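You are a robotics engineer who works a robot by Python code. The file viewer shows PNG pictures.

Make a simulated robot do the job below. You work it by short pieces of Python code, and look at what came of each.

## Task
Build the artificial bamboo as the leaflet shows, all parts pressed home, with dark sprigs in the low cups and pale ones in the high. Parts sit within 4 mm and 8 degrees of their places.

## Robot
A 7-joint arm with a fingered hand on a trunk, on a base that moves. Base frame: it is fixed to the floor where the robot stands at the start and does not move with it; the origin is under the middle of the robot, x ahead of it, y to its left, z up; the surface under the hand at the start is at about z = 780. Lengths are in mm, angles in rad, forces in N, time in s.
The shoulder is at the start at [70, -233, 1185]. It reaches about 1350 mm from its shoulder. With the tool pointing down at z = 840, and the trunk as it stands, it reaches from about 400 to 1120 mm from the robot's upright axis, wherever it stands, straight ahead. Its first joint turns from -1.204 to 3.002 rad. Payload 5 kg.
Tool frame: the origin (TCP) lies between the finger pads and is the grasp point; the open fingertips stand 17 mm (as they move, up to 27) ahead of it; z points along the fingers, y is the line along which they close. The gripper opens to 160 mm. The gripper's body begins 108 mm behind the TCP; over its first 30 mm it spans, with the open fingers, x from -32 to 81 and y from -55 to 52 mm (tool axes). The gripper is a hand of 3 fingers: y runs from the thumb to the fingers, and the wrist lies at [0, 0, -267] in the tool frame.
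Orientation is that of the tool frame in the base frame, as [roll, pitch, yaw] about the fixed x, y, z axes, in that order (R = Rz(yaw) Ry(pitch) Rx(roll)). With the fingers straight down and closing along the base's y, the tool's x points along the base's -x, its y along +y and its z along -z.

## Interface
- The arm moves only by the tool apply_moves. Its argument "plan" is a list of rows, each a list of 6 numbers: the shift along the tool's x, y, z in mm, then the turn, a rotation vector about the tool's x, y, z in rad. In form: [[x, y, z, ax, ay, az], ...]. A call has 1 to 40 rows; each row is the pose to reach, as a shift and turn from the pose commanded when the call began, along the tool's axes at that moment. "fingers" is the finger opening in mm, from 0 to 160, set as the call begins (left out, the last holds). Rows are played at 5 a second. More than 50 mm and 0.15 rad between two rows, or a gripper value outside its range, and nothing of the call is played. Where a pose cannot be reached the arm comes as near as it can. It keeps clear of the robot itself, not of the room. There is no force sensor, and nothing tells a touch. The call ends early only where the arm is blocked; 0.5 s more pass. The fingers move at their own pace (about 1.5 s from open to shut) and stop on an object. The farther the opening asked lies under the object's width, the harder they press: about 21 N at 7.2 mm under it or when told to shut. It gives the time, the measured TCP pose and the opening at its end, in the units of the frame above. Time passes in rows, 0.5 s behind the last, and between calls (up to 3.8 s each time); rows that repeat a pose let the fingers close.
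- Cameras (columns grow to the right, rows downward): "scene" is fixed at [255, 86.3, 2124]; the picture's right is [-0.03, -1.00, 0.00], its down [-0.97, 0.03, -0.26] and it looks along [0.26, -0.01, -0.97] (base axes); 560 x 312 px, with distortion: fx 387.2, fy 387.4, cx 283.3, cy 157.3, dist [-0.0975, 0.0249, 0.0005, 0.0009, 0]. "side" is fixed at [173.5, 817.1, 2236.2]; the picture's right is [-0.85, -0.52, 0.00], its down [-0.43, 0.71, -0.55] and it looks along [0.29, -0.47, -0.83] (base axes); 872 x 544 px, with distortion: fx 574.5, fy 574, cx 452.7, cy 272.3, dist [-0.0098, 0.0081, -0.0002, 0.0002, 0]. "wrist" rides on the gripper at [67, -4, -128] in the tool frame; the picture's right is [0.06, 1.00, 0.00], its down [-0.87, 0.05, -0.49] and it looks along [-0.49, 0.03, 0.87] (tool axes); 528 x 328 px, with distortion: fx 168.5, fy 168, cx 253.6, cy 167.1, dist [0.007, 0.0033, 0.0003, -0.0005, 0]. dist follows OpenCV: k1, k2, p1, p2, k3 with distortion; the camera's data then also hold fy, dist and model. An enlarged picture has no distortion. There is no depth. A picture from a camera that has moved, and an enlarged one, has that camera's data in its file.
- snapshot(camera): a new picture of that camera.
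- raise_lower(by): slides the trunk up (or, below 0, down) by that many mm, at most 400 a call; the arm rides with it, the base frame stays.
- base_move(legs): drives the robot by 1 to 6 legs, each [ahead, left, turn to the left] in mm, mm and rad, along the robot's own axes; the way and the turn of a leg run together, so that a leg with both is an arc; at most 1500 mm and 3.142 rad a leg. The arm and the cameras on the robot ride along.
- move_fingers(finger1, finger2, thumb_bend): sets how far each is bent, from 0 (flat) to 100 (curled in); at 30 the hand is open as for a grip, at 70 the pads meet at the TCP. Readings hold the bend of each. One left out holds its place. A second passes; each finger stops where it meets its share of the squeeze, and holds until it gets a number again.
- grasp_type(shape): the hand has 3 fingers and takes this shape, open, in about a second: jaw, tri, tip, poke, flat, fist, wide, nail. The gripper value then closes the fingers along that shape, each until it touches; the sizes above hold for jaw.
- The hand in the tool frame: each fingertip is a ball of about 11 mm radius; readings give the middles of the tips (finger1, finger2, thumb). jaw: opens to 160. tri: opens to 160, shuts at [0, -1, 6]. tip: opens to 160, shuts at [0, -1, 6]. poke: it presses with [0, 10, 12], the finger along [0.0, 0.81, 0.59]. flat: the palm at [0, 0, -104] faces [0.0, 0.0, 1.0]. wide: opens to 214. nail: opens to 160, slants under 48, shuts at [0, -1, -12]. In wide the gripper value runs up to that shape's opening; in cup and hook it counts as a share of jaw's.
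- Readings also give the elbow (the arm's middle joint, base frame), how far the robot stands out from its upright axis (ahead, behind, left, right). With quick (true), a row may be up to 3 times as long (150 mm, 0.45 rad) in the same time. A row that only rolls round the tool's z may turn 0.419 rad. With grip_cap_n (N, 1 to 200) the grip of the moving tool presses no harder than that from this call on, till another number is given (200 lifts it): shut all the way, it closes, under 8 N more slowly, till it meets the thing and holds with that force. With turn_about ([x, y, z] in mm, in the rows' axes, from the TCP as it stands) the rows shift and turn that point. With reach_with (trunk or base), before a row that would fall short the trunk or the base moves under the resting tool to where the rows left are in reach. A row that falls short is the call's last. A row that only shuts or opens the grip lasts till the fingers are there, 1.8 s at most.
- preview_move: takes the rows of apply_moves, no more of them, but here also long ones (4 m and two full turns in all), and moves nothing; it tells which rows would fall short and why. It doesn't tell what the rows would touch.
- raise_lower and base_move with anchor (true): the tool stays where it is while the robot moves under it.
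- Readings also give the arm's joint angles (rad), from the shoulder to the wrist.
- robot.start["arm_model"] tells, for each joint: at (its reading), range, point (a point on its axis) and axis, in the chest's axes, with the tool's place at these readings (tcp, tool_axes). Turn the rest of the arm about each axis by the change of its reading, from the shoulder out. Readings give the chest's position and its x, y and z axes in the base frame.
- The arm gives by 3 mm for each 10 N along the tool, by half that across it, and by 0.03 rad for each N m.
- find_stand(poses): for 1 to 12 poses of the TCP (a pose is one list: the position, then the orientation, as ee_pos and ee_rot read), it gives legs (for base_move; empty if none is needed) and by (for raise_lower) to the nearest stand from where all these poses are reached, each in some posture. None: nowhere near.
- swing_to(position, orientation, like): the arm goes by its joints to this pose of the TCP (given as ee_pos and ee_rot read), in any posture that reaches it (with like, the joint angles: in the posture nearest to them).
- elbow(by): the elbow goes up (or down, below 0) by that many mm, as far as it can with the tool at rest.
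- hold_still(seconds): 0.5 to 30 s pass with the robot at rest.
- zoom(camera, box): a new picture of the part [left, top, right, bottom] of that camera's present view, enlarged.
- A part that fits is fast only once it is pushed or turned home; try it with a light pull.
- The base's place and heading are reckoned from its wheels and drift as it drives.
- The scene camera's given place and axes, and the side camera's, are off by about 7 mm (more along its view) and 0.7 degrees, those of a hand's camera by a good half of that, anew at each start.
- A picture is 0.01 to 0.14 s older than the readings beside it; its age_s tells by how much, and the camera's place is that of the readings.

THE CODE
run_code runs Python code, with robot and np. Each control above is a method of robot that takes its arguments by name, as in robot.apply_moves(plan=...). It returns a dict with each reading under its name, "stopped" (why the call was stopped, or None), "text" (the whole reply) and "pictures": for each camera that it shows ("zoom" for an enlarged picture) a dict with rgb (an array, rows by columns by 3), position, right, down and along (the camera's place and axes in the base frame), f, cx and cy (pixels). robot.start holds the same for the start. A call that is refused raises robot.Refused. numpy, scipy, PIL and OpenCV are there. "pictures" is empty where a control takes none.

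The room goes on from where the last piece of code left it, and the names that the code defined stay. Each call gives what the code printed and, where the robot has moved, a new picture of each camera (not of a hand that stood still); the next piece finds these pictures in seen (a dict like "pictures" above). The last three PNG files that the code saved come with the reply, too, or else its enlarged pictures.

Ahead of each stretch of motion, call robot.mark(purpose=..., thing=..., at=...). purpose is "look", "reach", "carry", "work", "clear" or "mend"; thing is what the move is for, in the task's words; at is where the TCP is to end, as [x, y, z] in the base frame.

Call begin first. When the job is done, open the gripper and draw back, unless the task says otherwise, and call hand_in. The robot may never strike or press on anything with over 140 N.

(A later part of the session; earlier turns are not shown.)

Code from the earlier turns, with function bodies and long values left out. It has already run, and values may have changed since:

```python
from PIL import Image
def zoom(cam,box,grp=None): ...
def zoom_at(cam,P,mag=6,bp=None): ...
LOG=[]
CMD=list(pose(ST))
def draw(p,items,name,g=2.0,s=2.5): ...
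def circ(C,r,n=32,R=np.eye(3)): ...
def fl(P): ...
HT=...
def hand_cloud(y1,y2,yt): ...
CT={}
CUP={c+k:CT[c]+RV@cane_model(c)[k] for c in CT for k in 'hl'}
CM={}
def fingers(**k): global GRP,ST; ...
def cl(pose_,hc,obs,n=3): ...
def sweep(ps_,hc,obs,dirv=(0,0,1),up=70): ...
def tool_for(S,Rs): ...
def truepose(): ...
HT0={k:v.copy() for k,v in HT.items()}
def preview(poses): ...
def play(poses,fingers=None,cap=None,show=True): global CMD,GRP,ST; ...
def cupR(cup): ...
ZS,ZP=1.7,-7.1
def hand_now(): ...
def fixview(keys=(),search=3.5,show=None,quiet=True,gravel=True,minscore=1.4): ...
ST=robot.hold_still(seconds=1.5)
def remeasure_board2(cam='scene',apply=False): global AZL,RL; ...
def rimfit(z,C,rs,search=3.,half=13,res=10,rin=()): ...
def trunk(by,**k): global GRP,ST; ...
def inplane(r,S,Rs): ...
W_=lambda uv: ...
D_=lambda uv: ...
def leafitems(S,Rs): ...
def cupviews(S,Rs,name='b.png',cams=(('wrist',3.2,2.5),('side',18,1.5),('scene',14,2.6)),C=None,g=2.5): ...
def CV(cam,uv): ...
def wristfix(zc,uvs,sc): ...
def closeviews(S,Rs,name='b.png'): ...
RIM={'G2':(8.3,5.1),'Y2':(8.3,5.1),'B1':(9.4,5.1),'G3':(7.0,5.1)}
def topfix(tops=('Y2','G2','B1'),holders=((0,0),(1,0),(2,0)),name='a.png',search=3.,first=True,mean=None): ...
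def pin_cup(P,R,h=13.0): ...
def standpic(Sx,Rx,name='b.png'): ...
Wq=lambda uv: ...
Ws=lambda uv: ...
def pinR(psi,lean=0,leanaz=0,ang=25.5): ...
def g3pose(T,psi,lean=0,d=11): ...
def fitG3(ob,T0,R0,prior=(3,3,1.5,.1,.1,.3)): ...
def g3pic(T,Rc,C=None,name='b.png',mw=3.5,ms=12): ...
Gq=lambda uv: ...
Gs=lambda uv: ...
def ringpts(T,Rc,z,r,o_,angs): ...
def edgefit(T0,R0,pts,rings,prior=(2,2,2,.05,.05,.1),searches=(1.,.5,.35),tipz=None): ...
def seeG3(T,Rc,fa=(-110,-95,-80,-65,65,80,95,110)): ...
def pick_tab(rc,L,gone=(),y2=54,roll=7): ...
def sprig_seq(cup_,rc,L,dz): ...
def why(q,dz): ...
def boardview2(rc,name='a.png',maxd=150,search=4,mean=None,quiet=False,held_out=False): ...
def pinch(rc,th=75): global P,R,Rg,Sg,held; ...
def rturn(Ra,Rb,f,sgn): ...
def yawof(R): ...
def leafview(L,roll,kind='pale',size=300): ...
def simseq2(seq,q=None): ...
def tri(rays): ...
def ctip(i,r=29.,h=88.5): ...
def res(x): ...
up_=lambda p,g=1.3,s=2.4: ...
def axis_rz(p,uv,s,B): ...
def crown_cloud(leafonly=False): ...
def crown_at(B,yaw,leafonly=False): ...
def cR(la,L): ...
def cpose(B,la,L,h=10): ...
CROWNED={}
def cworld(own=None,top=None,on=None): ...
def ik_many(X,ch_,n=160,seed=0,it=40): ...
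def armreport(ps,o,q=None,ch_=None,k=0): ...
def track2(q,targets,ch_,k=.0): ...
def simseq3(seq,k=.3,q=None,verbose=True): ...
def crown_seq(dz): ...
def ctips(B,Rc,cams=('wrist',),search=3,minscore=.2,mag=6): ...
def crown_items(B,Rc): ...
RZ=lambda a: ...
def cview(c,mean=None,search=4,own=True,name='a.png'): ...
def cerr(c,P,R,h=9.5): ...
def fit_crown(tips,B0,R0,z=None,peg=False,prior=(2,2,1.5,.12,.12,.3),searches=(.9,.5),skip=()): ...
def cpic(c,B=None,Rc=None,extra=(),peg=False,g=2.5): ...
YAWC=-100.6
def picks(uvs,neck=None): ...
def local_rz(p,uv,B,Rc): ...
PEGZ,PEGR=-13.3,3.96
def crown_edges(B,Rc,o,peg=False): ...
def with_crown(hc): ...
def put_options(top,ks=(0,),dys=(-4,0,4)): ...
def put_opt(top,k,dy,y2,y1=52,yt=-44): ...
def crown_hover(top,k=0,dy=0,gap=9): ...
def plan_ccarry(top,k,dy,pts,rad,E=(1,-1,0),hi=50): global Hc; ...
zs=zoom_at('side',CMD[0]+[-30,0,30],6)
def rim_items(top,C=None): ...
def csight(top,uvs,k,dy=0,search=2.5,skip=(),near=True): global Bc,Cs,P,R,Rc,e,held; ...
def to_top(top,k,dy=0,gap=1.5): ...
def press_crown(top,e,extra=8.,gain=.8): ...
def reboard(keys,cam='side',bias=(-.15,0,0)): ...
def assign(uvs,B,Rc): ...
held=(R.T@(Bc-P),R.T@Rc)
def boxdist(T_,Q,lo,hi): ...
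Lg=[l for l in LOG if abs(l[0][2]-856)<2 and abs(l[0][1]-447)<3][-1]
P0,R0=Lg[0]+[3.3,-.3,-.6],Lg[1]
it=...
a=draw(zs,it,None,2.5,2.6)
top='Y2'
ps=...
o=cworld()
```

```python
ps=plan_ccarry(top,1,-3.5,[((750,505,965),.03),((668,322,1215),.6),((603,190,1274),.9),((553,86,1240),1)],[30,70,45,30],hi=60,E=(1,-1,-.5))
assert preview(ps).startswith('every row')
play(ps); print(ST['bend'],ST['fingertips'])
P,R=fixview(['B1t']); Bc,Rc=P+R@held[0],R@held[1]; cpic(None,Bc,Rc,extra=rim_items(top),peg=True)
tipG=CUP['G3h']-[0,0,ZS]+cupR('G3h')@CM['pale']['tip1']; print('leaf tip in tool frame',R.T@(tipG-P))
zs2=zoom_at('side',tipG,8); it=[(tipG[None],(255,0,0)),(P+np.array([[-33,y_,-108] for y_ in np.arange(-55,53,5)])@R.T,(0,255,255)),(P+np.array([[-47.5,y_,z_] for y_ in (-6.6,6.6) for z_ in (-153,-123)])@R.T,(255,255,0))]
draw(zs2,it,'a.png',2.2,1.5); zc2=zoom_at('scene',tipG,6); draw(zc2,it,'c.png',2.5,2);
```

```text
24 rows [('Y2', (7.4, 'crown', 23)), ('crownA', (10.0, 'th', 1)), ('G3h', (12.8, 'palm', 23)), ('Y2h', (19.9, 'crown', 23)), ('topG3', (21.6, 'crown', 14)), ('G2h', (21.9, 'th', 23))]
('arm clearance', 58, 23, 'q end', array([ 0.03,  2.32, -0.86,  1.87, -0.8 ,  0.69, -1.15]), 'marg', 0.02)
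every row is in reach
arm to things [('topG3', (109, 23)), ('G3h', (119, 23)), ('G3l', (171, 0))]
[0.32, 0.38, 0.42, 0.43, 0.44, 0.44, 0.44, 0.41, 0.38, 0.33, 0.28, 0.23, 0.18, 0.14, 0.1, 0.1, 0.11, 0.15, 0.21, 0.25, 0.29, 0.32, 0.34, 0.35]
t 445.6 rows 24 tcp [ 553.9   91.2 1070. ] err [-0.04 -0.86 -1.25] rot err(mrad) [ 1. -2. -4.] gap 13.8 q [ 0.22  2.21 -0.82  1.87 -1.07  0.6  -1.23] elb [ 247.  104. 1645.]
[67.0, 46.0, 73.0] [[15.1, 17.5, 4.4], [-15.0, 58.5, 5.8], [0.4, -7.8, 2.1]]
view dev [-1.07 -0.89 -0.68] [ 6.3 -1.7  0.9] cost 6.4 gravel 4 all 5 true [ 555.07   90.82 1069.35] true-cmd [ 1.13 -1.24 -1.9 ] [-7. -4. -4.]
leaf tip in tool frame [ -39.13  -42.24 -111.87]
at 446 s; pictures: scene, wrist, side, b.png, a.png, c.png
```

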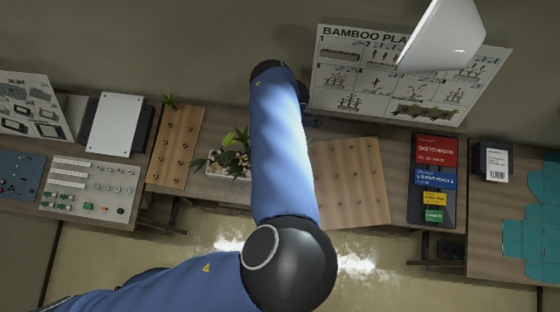

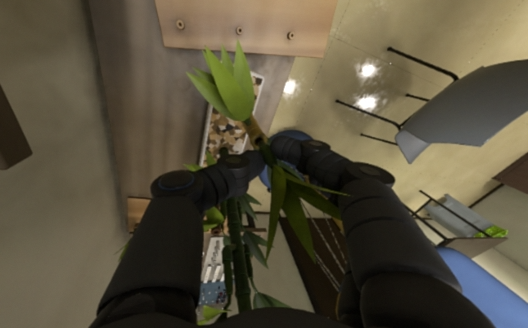

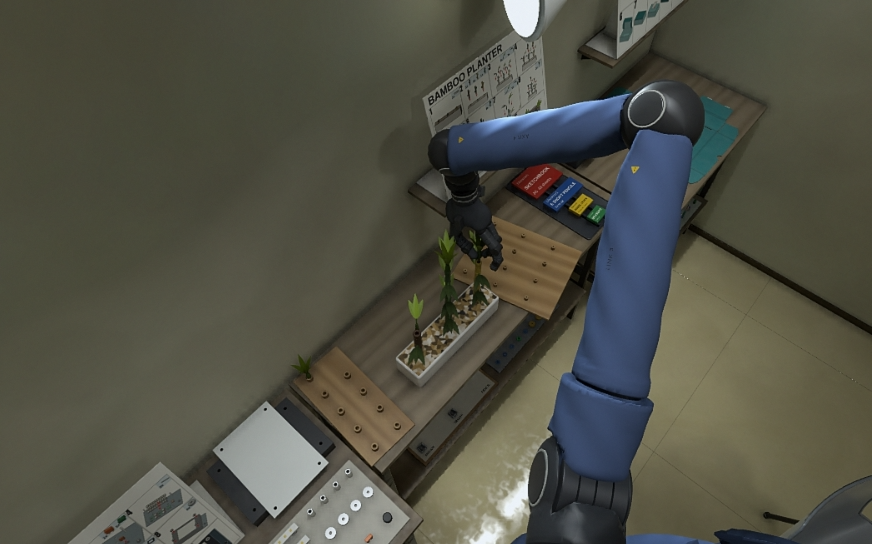

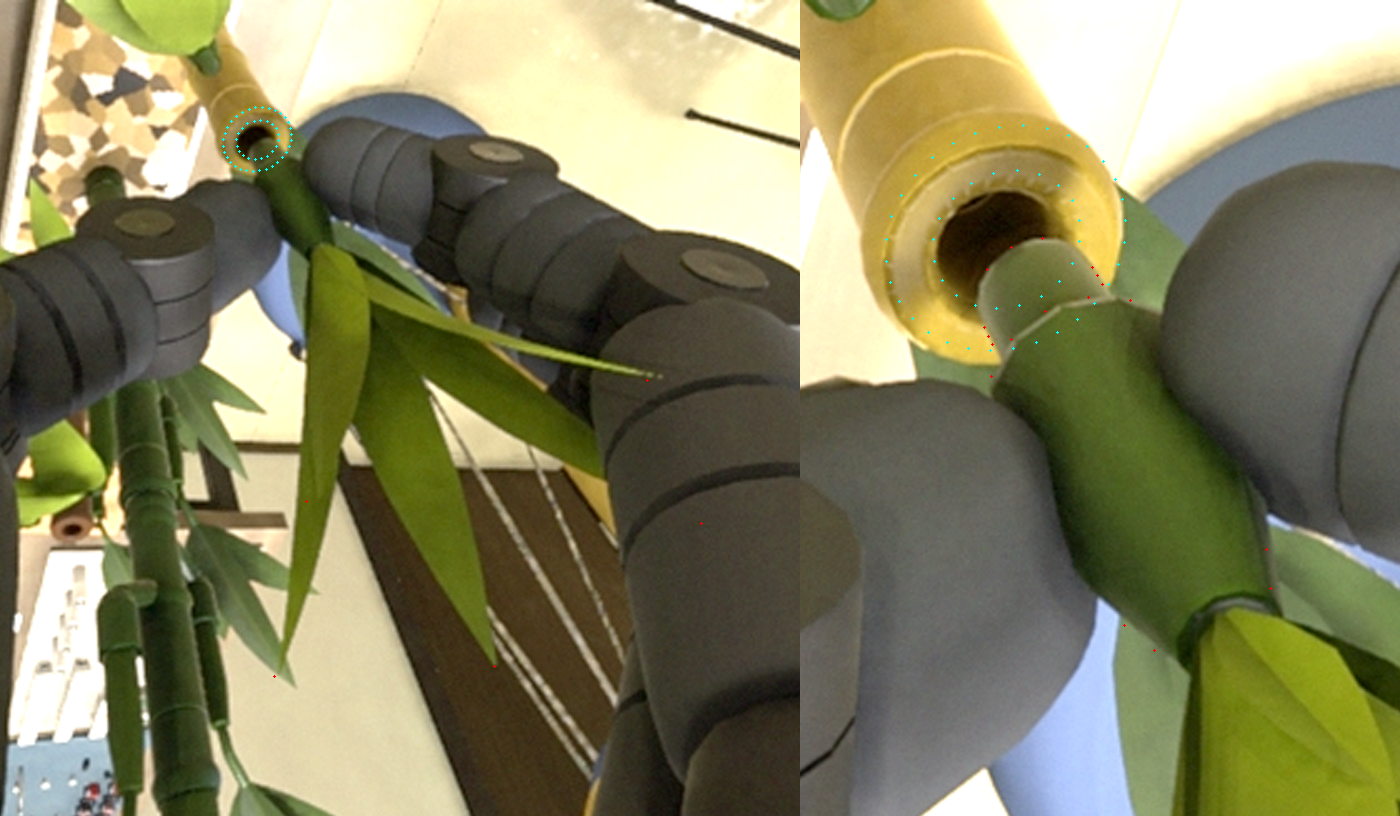

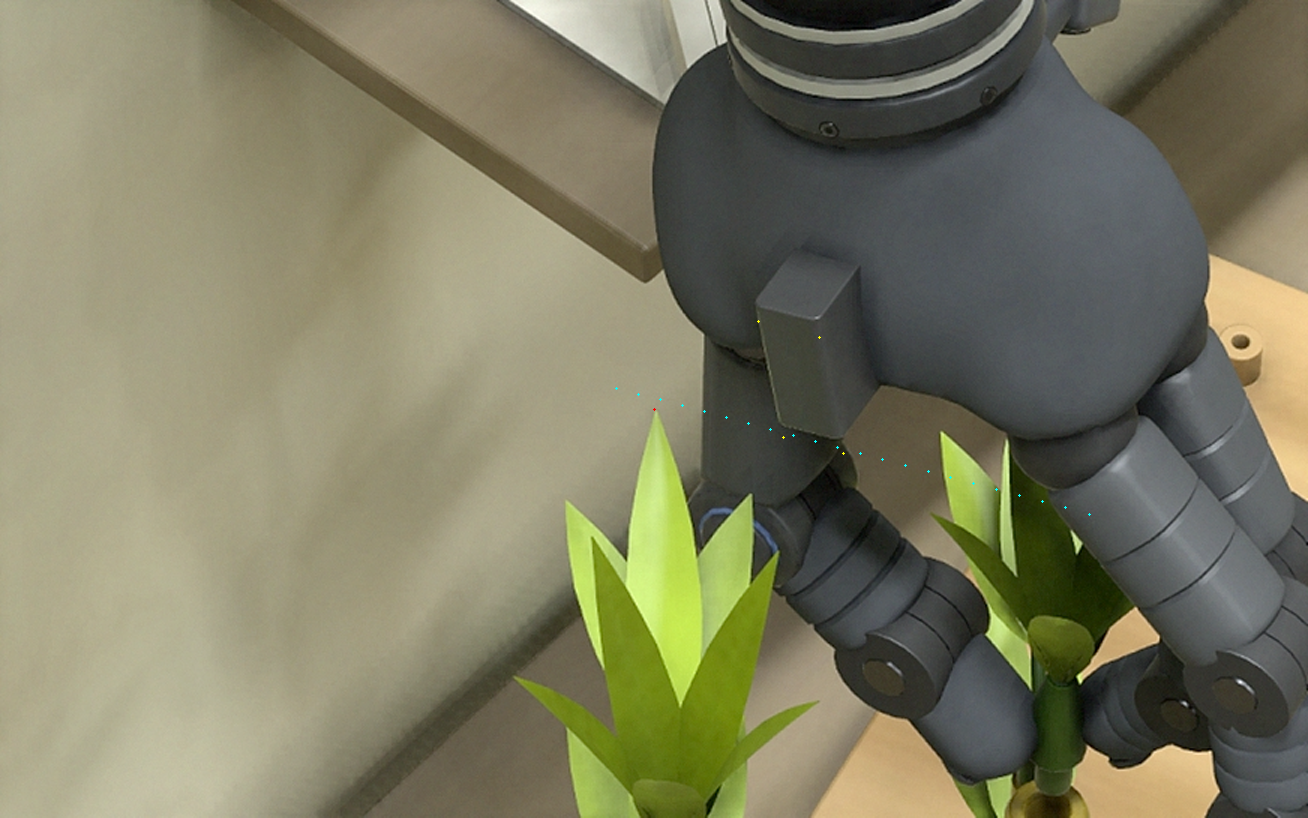

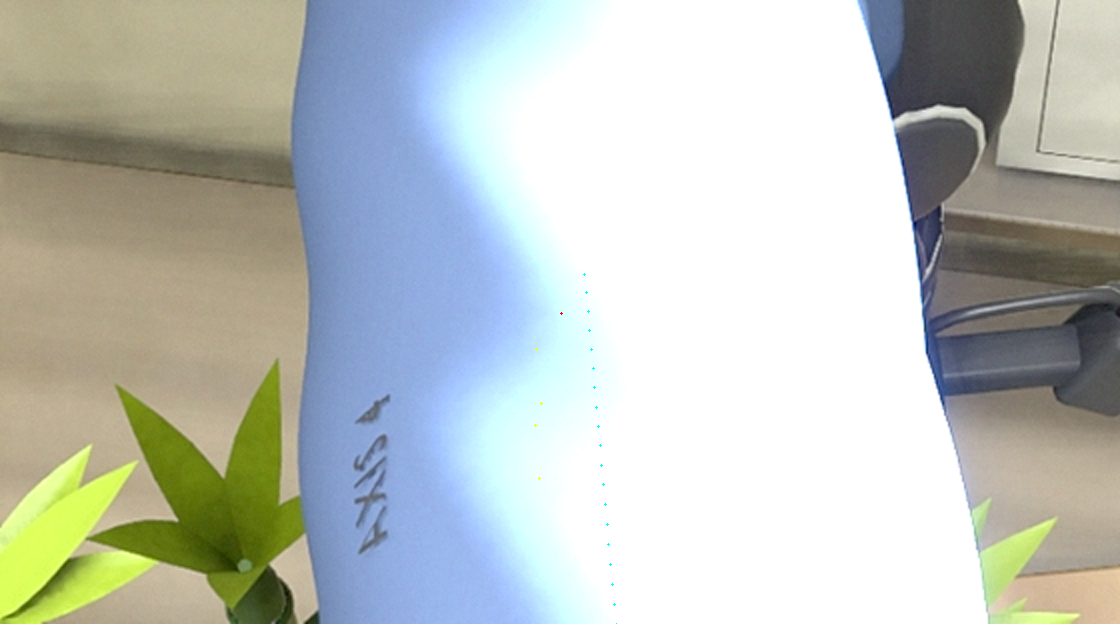

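```python
csight(top,{1:(281,679),0:(494,666),3:(664,379)},1,skip=(1,3))
to_top(top,1,dy=-2.5)
P,R=fixview(['B1t']); Bc,Rc=P+R@held[0],R@held[1]
p=zoom_at('wrist',CT[top],6); Cs,v=rimfit(p,CT[top],RIM[top][0]+np.arange(-.3,.31,.15),2,half=14,res=8,rin=RIM[top][1]+np.arange(-.3,.31,.15))
e=Bc+Rc@[0,0,PEGZ]-Cs; print(Cs-CT[top],rimfit.last,'peg-rim',e,'tilt',np.degrees(Rc[:2,2]),'yaw off',round((yawof(Rc)-YAWC+36)%72-36,1))
cpic(None,Bc,Rc,extra=rim_items(top,Cs),peg=True)
zs2=zoom_at('side',CT[top]+[0,0,10],20); a=draw(zs2,rim_items(top)+[(circ(Bc+Rc@[0,0,-12.2],PEGR,16,Rc),(255,0,255)),(circ(Bc,6.2,16,Rc),(255,0,0))],None,3,3)[400:1216,1008:1608]; Image.fromarray(a).save('c.png')
```

```text
tips [0.43, 0.07, 0.18] edges [-0.08 -0.   -0.11 -0.    0.05  0.06  0.02 -0.03  0.02  0.03 -0.02 -0.17  0.06 -0.29 -0.19  0.06  0.1   0.16] seat [ 548.14   84.38 1057.02] tilt [-0.97  0.43] yaw -34.4 peg sd [0.1  0.14 0.2 ]
rim seen [-0.3  1.4  0. ] (0.55, 0.62, 8.15, 5.25) held changed [-0.1   0.19  0.  ] 2.2 peg-rim [ 0.49 -1.71  7.67] yaw off -5.8
pinch line ahead of stem 2.3 height 9.6 tips in sprig axes [ -3.19 -13.56  10.75] [ 8.06 13.45  8.4 ]
[-0.43  1.92 -6.24] [('G3h', 8.1, 'palm'), ('G3h', 5.1, 'palm')] ('arm clearance', 53, 1, 'q end', array([ 0.17,  2.19, -0.8 ,  1.85, -1.08,  0.61, -1.29]), 'marg', 0.37)
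t 447.0 rows 2 tcp [ 553.7   93.6 1063.9] err [ 0.19 -0.38 -1.12] rot err(mrad) [-4. -1.  0.] gap 13.8 q [ 0.18  2.21 -0.8   1.87 -1.08  0.6  -1.28] elb [ 260.  106. 1644.]
[[15.1, 17.5, 4.4], [-15.0, 58.5, 5.8], [0.4, -7.8, 2.1]]
view dev [-1.83 -1.03 -2.26] [ 2.  -1.7 -0.7] cost 5.6 gravel 5 all 5 true [ 555.16   93.09 1062.45] true-cmd [ 1.65 -0.89 -2.57] [-9. -1. -1.]
[0.4 0.2 0. ] (0.6, 0.63, 8.15, 5.1) peg-rim [-0.26  1.49  0.87] tilt [0.23 0.1 ] yaw off -2.3
at 447 s; pictures: scene, wrist, side, a.png, b.png, c.png
```

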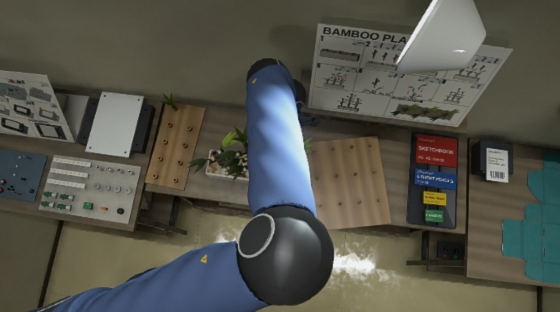

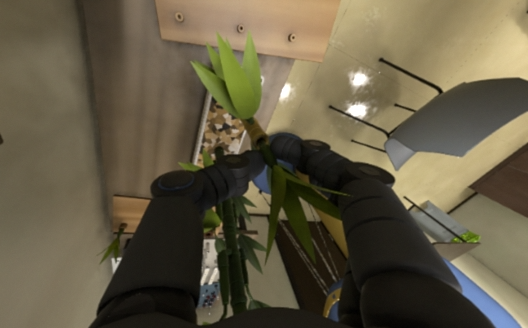

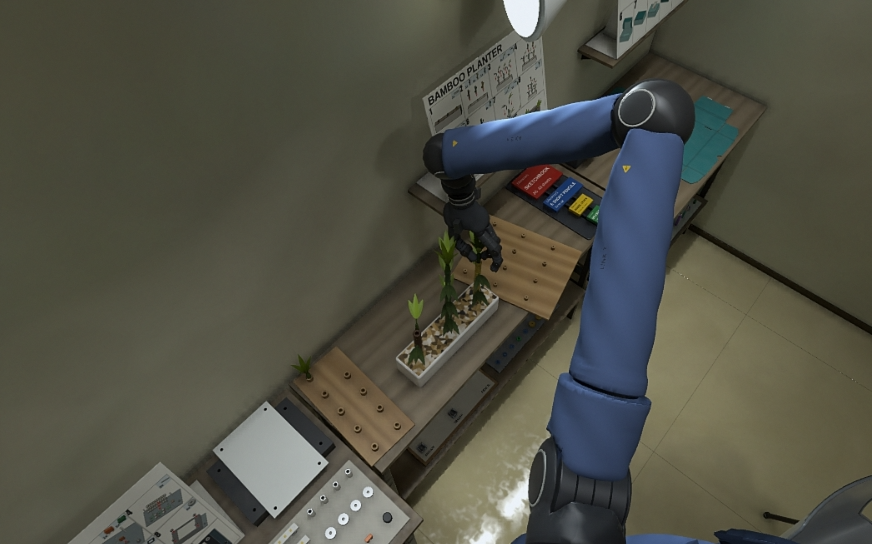

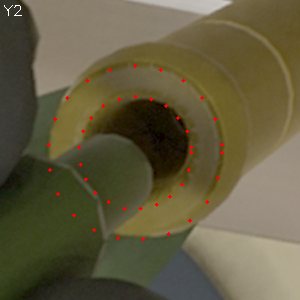

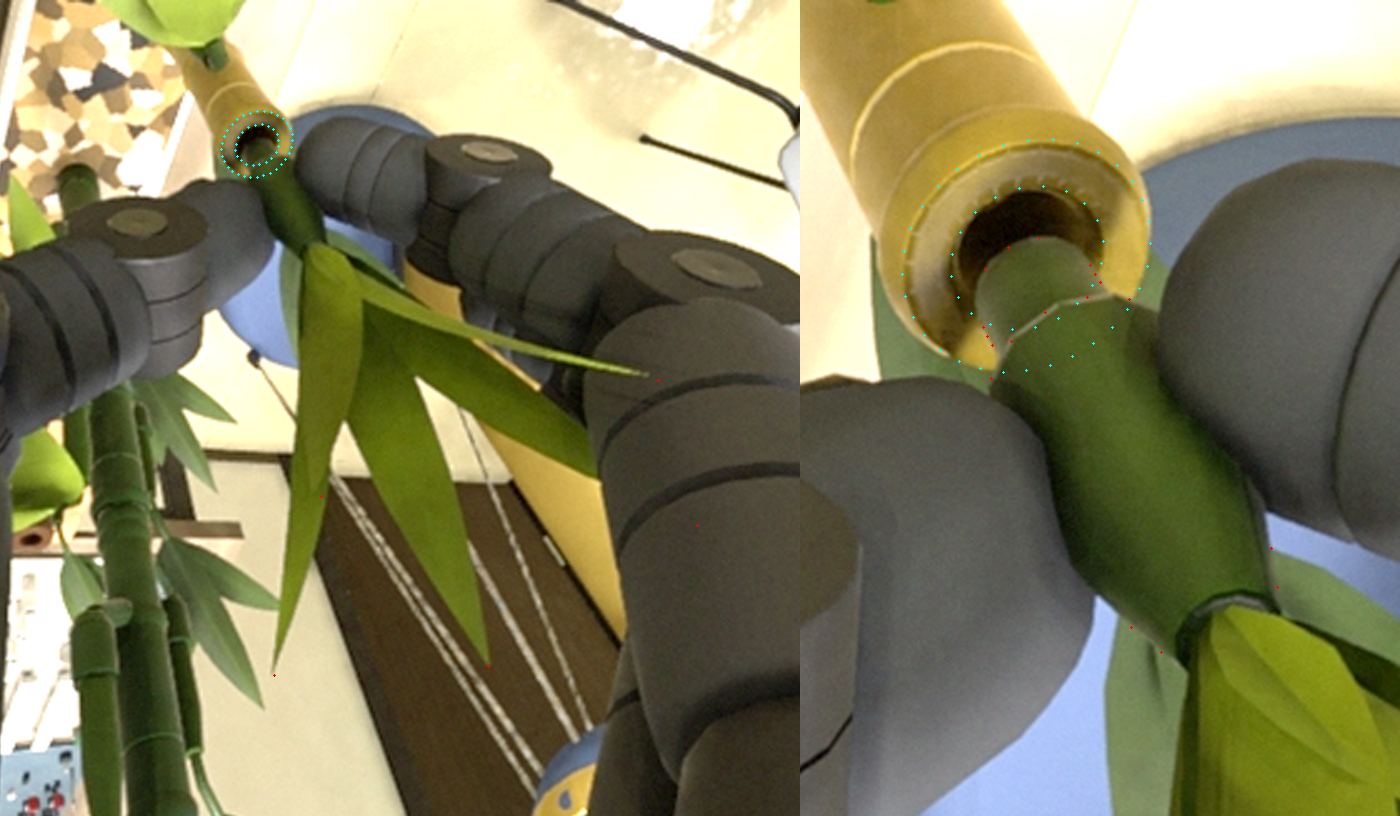

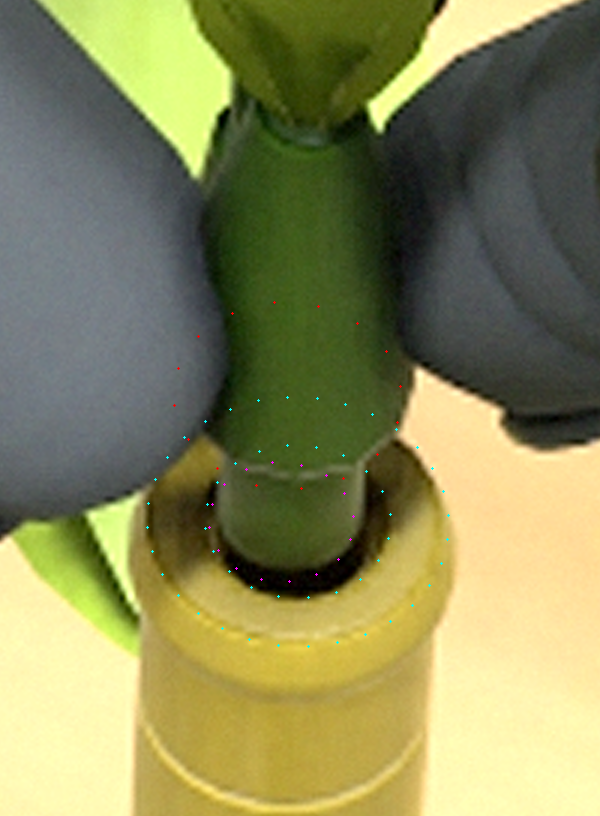

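```python
e=np.array([-.27,1.33,1.05]); press_crown(top,e,extra=8.,gain=.6)
P,R=fixview(['B1t']); Bc=CT[top].copy(); print('hand past seat',(Bc-(P+R@held[0])).round(1)); cpic(None,Bc,RZ(YAWC+72-2.3),extra=rim_items(top))
zs2=zoom_at('side',CT[top]+[0,0,10],20); a=draw(zs2,rim_items(top)+[(circ(Bc+[0,0,26.9],2.95,16),(255,0,255)),(circ(Bc,6.2,16),(255,0,0))],None,3,3)[400:1216,1008:1608]
zs3=zoom_at('side',tipG+[-30,0,-30],8); b=draw(zs3,[(tipG[None],(255,0,0))],None,2.2,1.5)[:816,250:1050]; Image.fromarray(np.hstack([b,a])).save('c.png')
```

```text
t 448.7 rows 7 tcp [ 553.9   93.1 1045.4] err [ 0.23 -0.08  2.73] rot err(mrad) [-6.  2. -3.] gap 13.5 q [ 0.17  2.18 -0.81  1.86 -1.06  0.58 -1.27] elb [ 266.  102. 1634.]
[67.0, 46.0, 73.0] [[15.3, 18.4, 3.8], [-15.0, 58.5, 5.8], [-0.6, -5.1, 1.1]]
view dev [-1.18 -0.46 -1.49] [ 2.5 -0.9  0.7] cost 3.8 gravel 4 all 4 true [ 555.89   92.34 1044.99] true-cmd [ 2.21 -0.84  2.32] [-11.  -0.  -1.]
hand past seat [-0.9 -0.9  3.3]
at 449 s; pictures: scene, wrist, side, b.png, c.png
```

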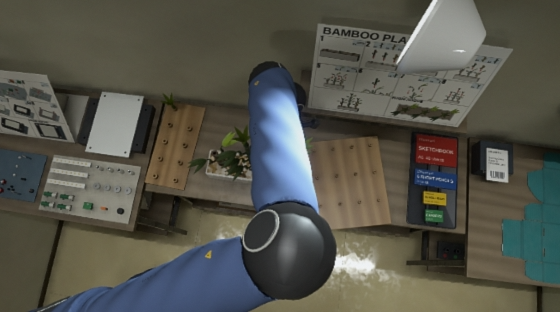

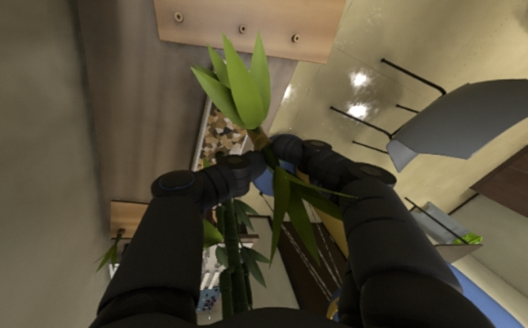

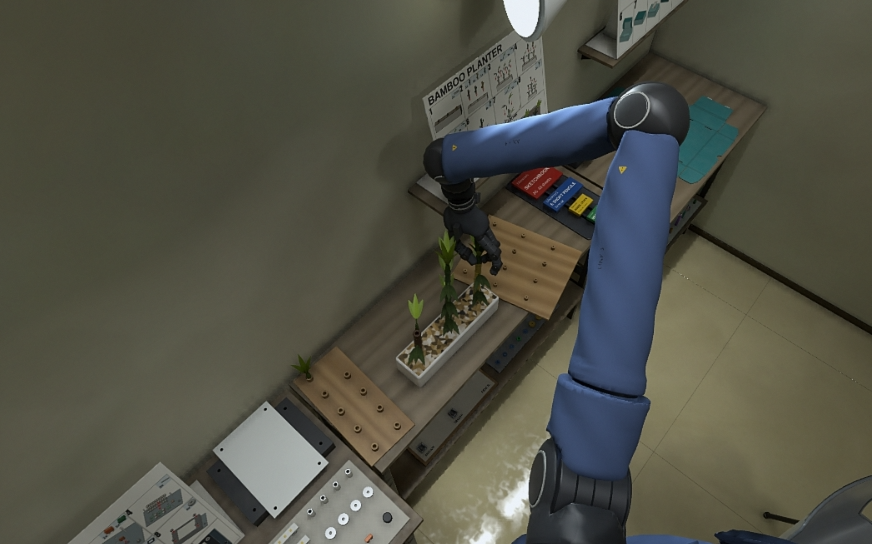

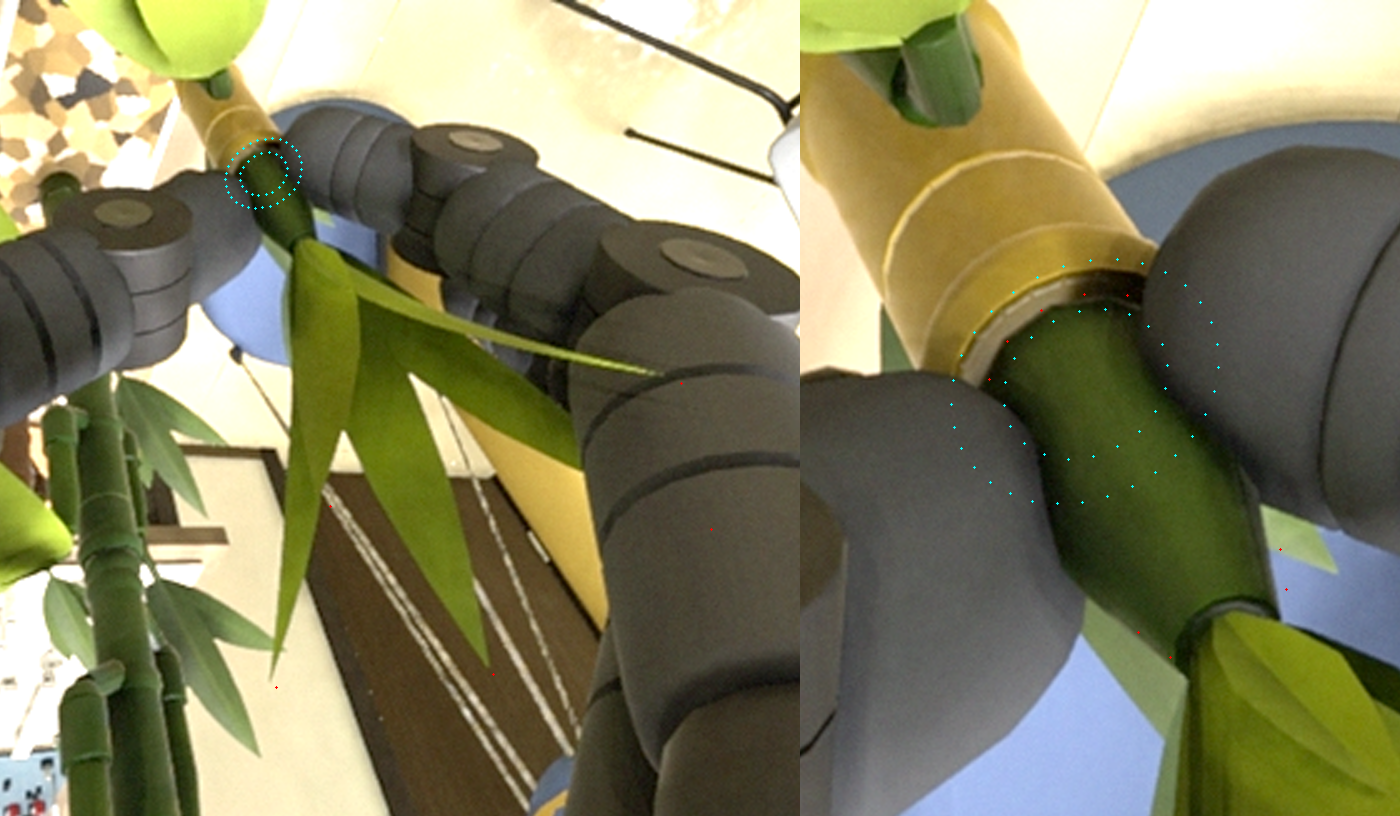

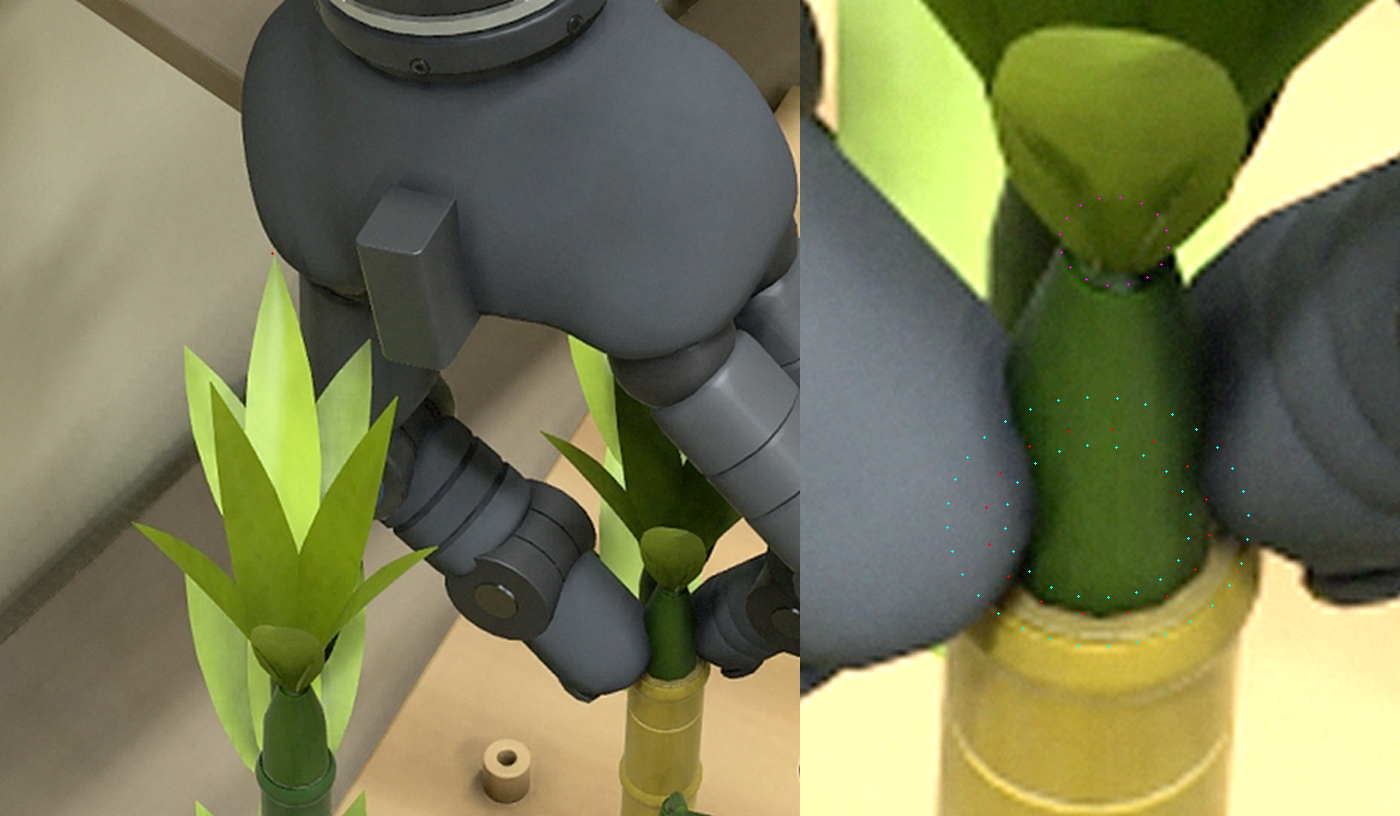

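```python
o={**{k:v for k,v in cworld().items() if k!='Y2'},'own':crown_at(CT['Y2'],YAWC-2.3,True)}
Pn=CMD[0]+[1.5,-.9,-2.5]
for y1,yt in ((57,-44),(57,-38),(60,-34),(30,-20),(45,-30)): print(y1,yt,'here',cl((Pn,R),hand_cloud(y1,60,yt),o,3),'up',sweep((Pn,R),hand_cloud(y1,60,yt),o,up=154))
robot.mark(purpose='clear',thing='crown',at=fl(CMD[0]+[0,0,130]))
fingers(finger1=46,thumb_bend=54); CROWNED['Y2']=1
P,R=fixview(['B1t']); Bc,Rc=CT[top].copy(),RZ(YAWC+72-2.3); cpic(None,Bc,Rc,extra=rim_items(top))
```

```text
57 -44 here [('own', 2.9, 'f2'), ('G3h', 4.0, 'palm'), ('Y2l', 16.6, 'f2t')] up [('G3h', 2.5, 'palm'), ('own', 2.9, 'f2'), ('G2h', 7.1, 'th')]
57 -38 here [('own', 2.9, 'f2'), ('G3h', 4.0, 'palm'), ('Y2l', 16.6, 'f2t')] up [('G3h', 2.5, 'palm'), ('own', 2.9, 'f2'), ('G2h', 5.2, 'th')]
60 -34 here [('own', 2.9, 'f2'), ('G3h', 4.0, 'palm'), ('Y2l', 16.6, 'f2t')] up [('G3h', 2.5, 'palm'), ('own', 2.9, 'f2'), ('G2h', 4.7, 'th')]
30 -20 here [('own', 2.1, 'f1'), ('G3h', 4.0, 'palm'), ('G2h', 12.5, 'th')] up [('own', -5.9, 'f1t'), ('G3h', 2.5, 'palm'), ('G2h', 8.9, 'th')]
45 -30 here [('own', 2.7, 'f1'), ('G3h', 4.0, 'palm'), ('G2h', 15.9, 'th')] up [('own', 1.0, 'f1t'), ('G3h', 2.5, 'palm'), ('G2h', 5.1, 'th')]
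bend [47.0, 46.0, 54.0] tips [[15.2, 56.0, 6.8], [-15.0, 58.5, 5.8], [-0.3, -43.0, 4.8]] gap 85.7
view dev [-1.11 -1.76 -1.54] [ 2.2 -1.1 -1.1] cost 5.8 gravel 5 all 5 true [ 555.06   92.12 1041.12] true-cmd [ 1.39 -1.06 -1.55] [-9. -3. -1.]
at 450 s; pictures: scene, wrist, side, b.png
```

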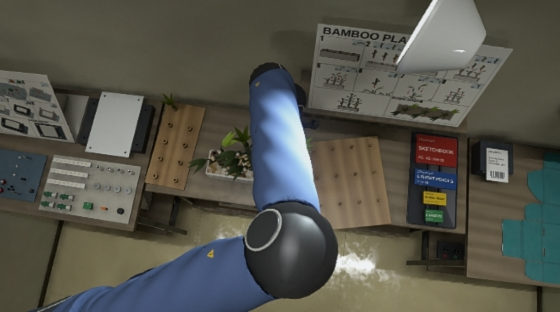

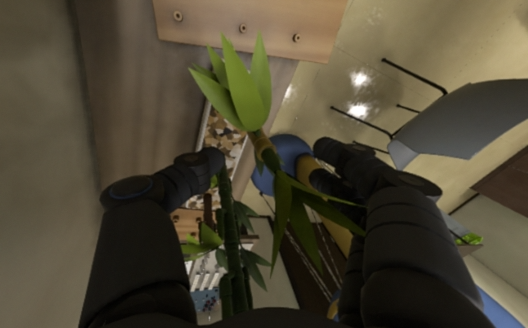

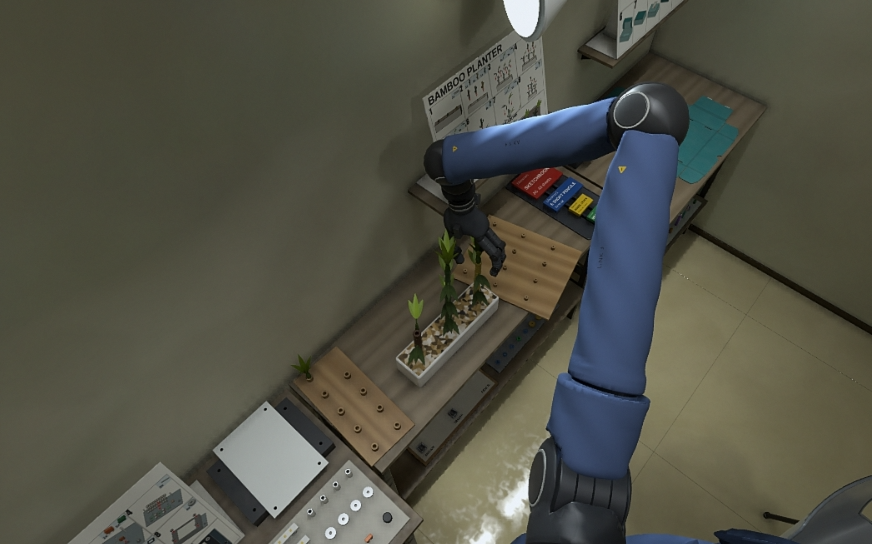

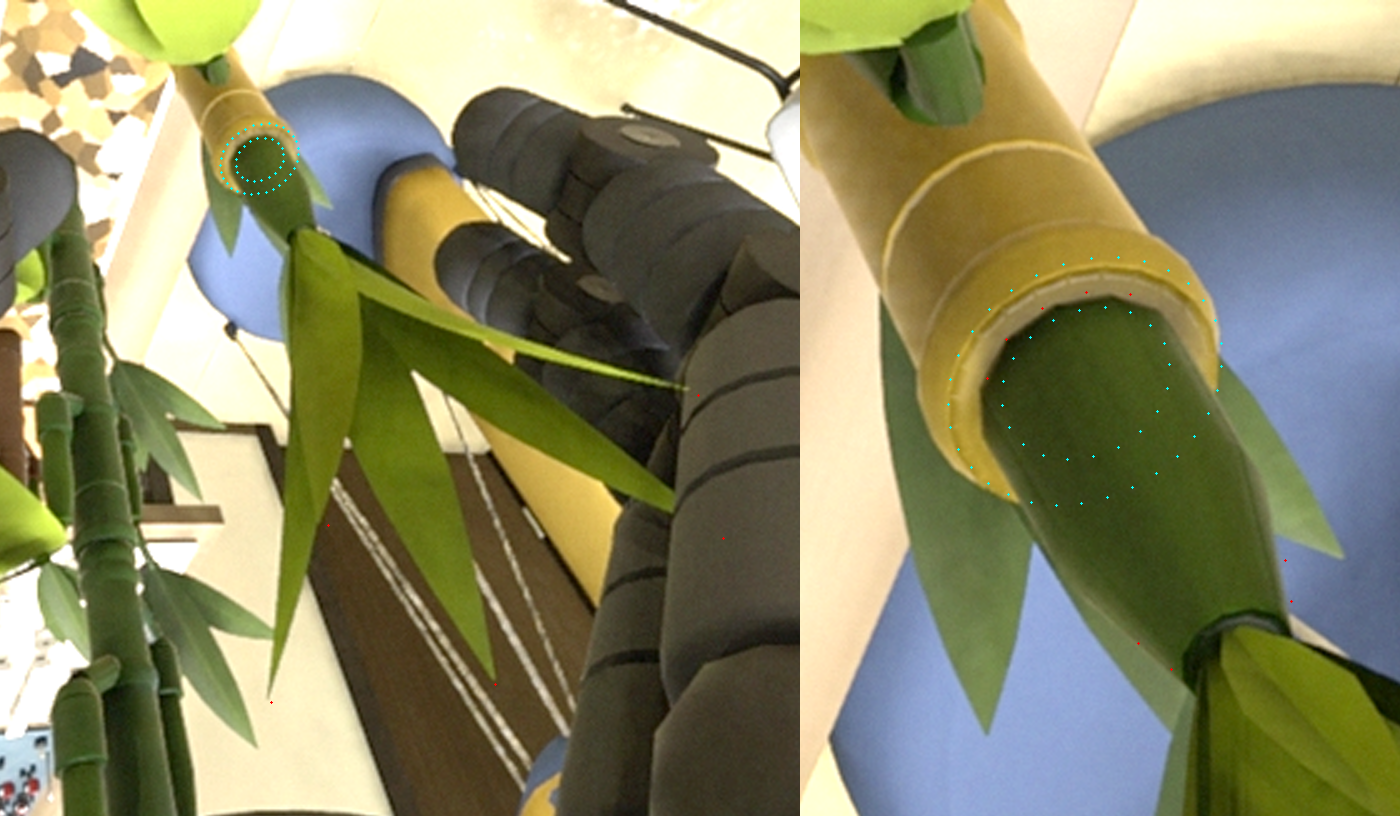

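```python
Bc,Rc=fit_crown(picks({1:(269,699),0:(495,684),3:(691,389),2:(318,522)}),Bc,Rc,cpic.z,skip=(1,3)); print('seat-top',Bc-CT['Y2'],'yaw off',round((yawof(Rc)-YAWC+36)%72-36,1))
remeasure_board2('scene',apply=True)
bc=np.mean(list(HT.values()),0); b0=np.mean(list(HT0.values()),0); print('centre now',bc,'start',b0,b0-bc)
sc=zoom('scene',[290,125,430,240]); 
it=[(circ(X,6,12),(255,0,0)) for X in HT.values()]+[(circ(X,6,12),(0,255,255)) for X in HT0.values()]
draw(sc,it,'a.png',1.8,2.4); print(sc['rgb'].shape)
```

```text
tips [0.25, 0.07, 0.16, 0.09] edges [-0.18 -0.   -0.09 -0.    0.14  0.08 -0.04 -0.08 -0.07] seat [ 548.05   85.   1035.92] tilt [ 0.42 -0.44] yaw -30.2 peg sd [0.17 0.16 0.16]
seat-top [-0.12  0.41 -0.13] yaw off -1.6
(0, 0) [-0.6 -0.7] (0.47, 0.26); (0, 1) [-0.2  0.6] (0.76, 0.62); (0, 2) [-0.3  0.6] (0.76, 0.65); (0, 3) [-0.7  0.6] (0.73, 0.7); (1, 0) [-0.1  0.1] (0.69, 0.59); (1, 1) [-0.3  0.2] (0.67, 0.6); (1, 2) [-0.4  0.2] (0.68, 0.61); (1, 3) [-0.9  0.3] (0.65, 0.68); (2, 0) [-0.2 -0.2] (0.58, 0.59); (2, 1) [-0.5  0. ] (0.58, 0.57); (2, 2) [-0.6  0.2] (0.64, 0.56); (2, 3) [-0.6  0.1] (0.65, 0.63); 
shift [-0.43  0.27] deg -0.14 med 0.1
centre now [ 547.32 -120.8   797.3 ] start [ 594.21 -161.9   797.3 ] [ 46.9 -41.1   0. ]
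(312, 560, 3)
at 450 s; pictures: c.png, a.png
```

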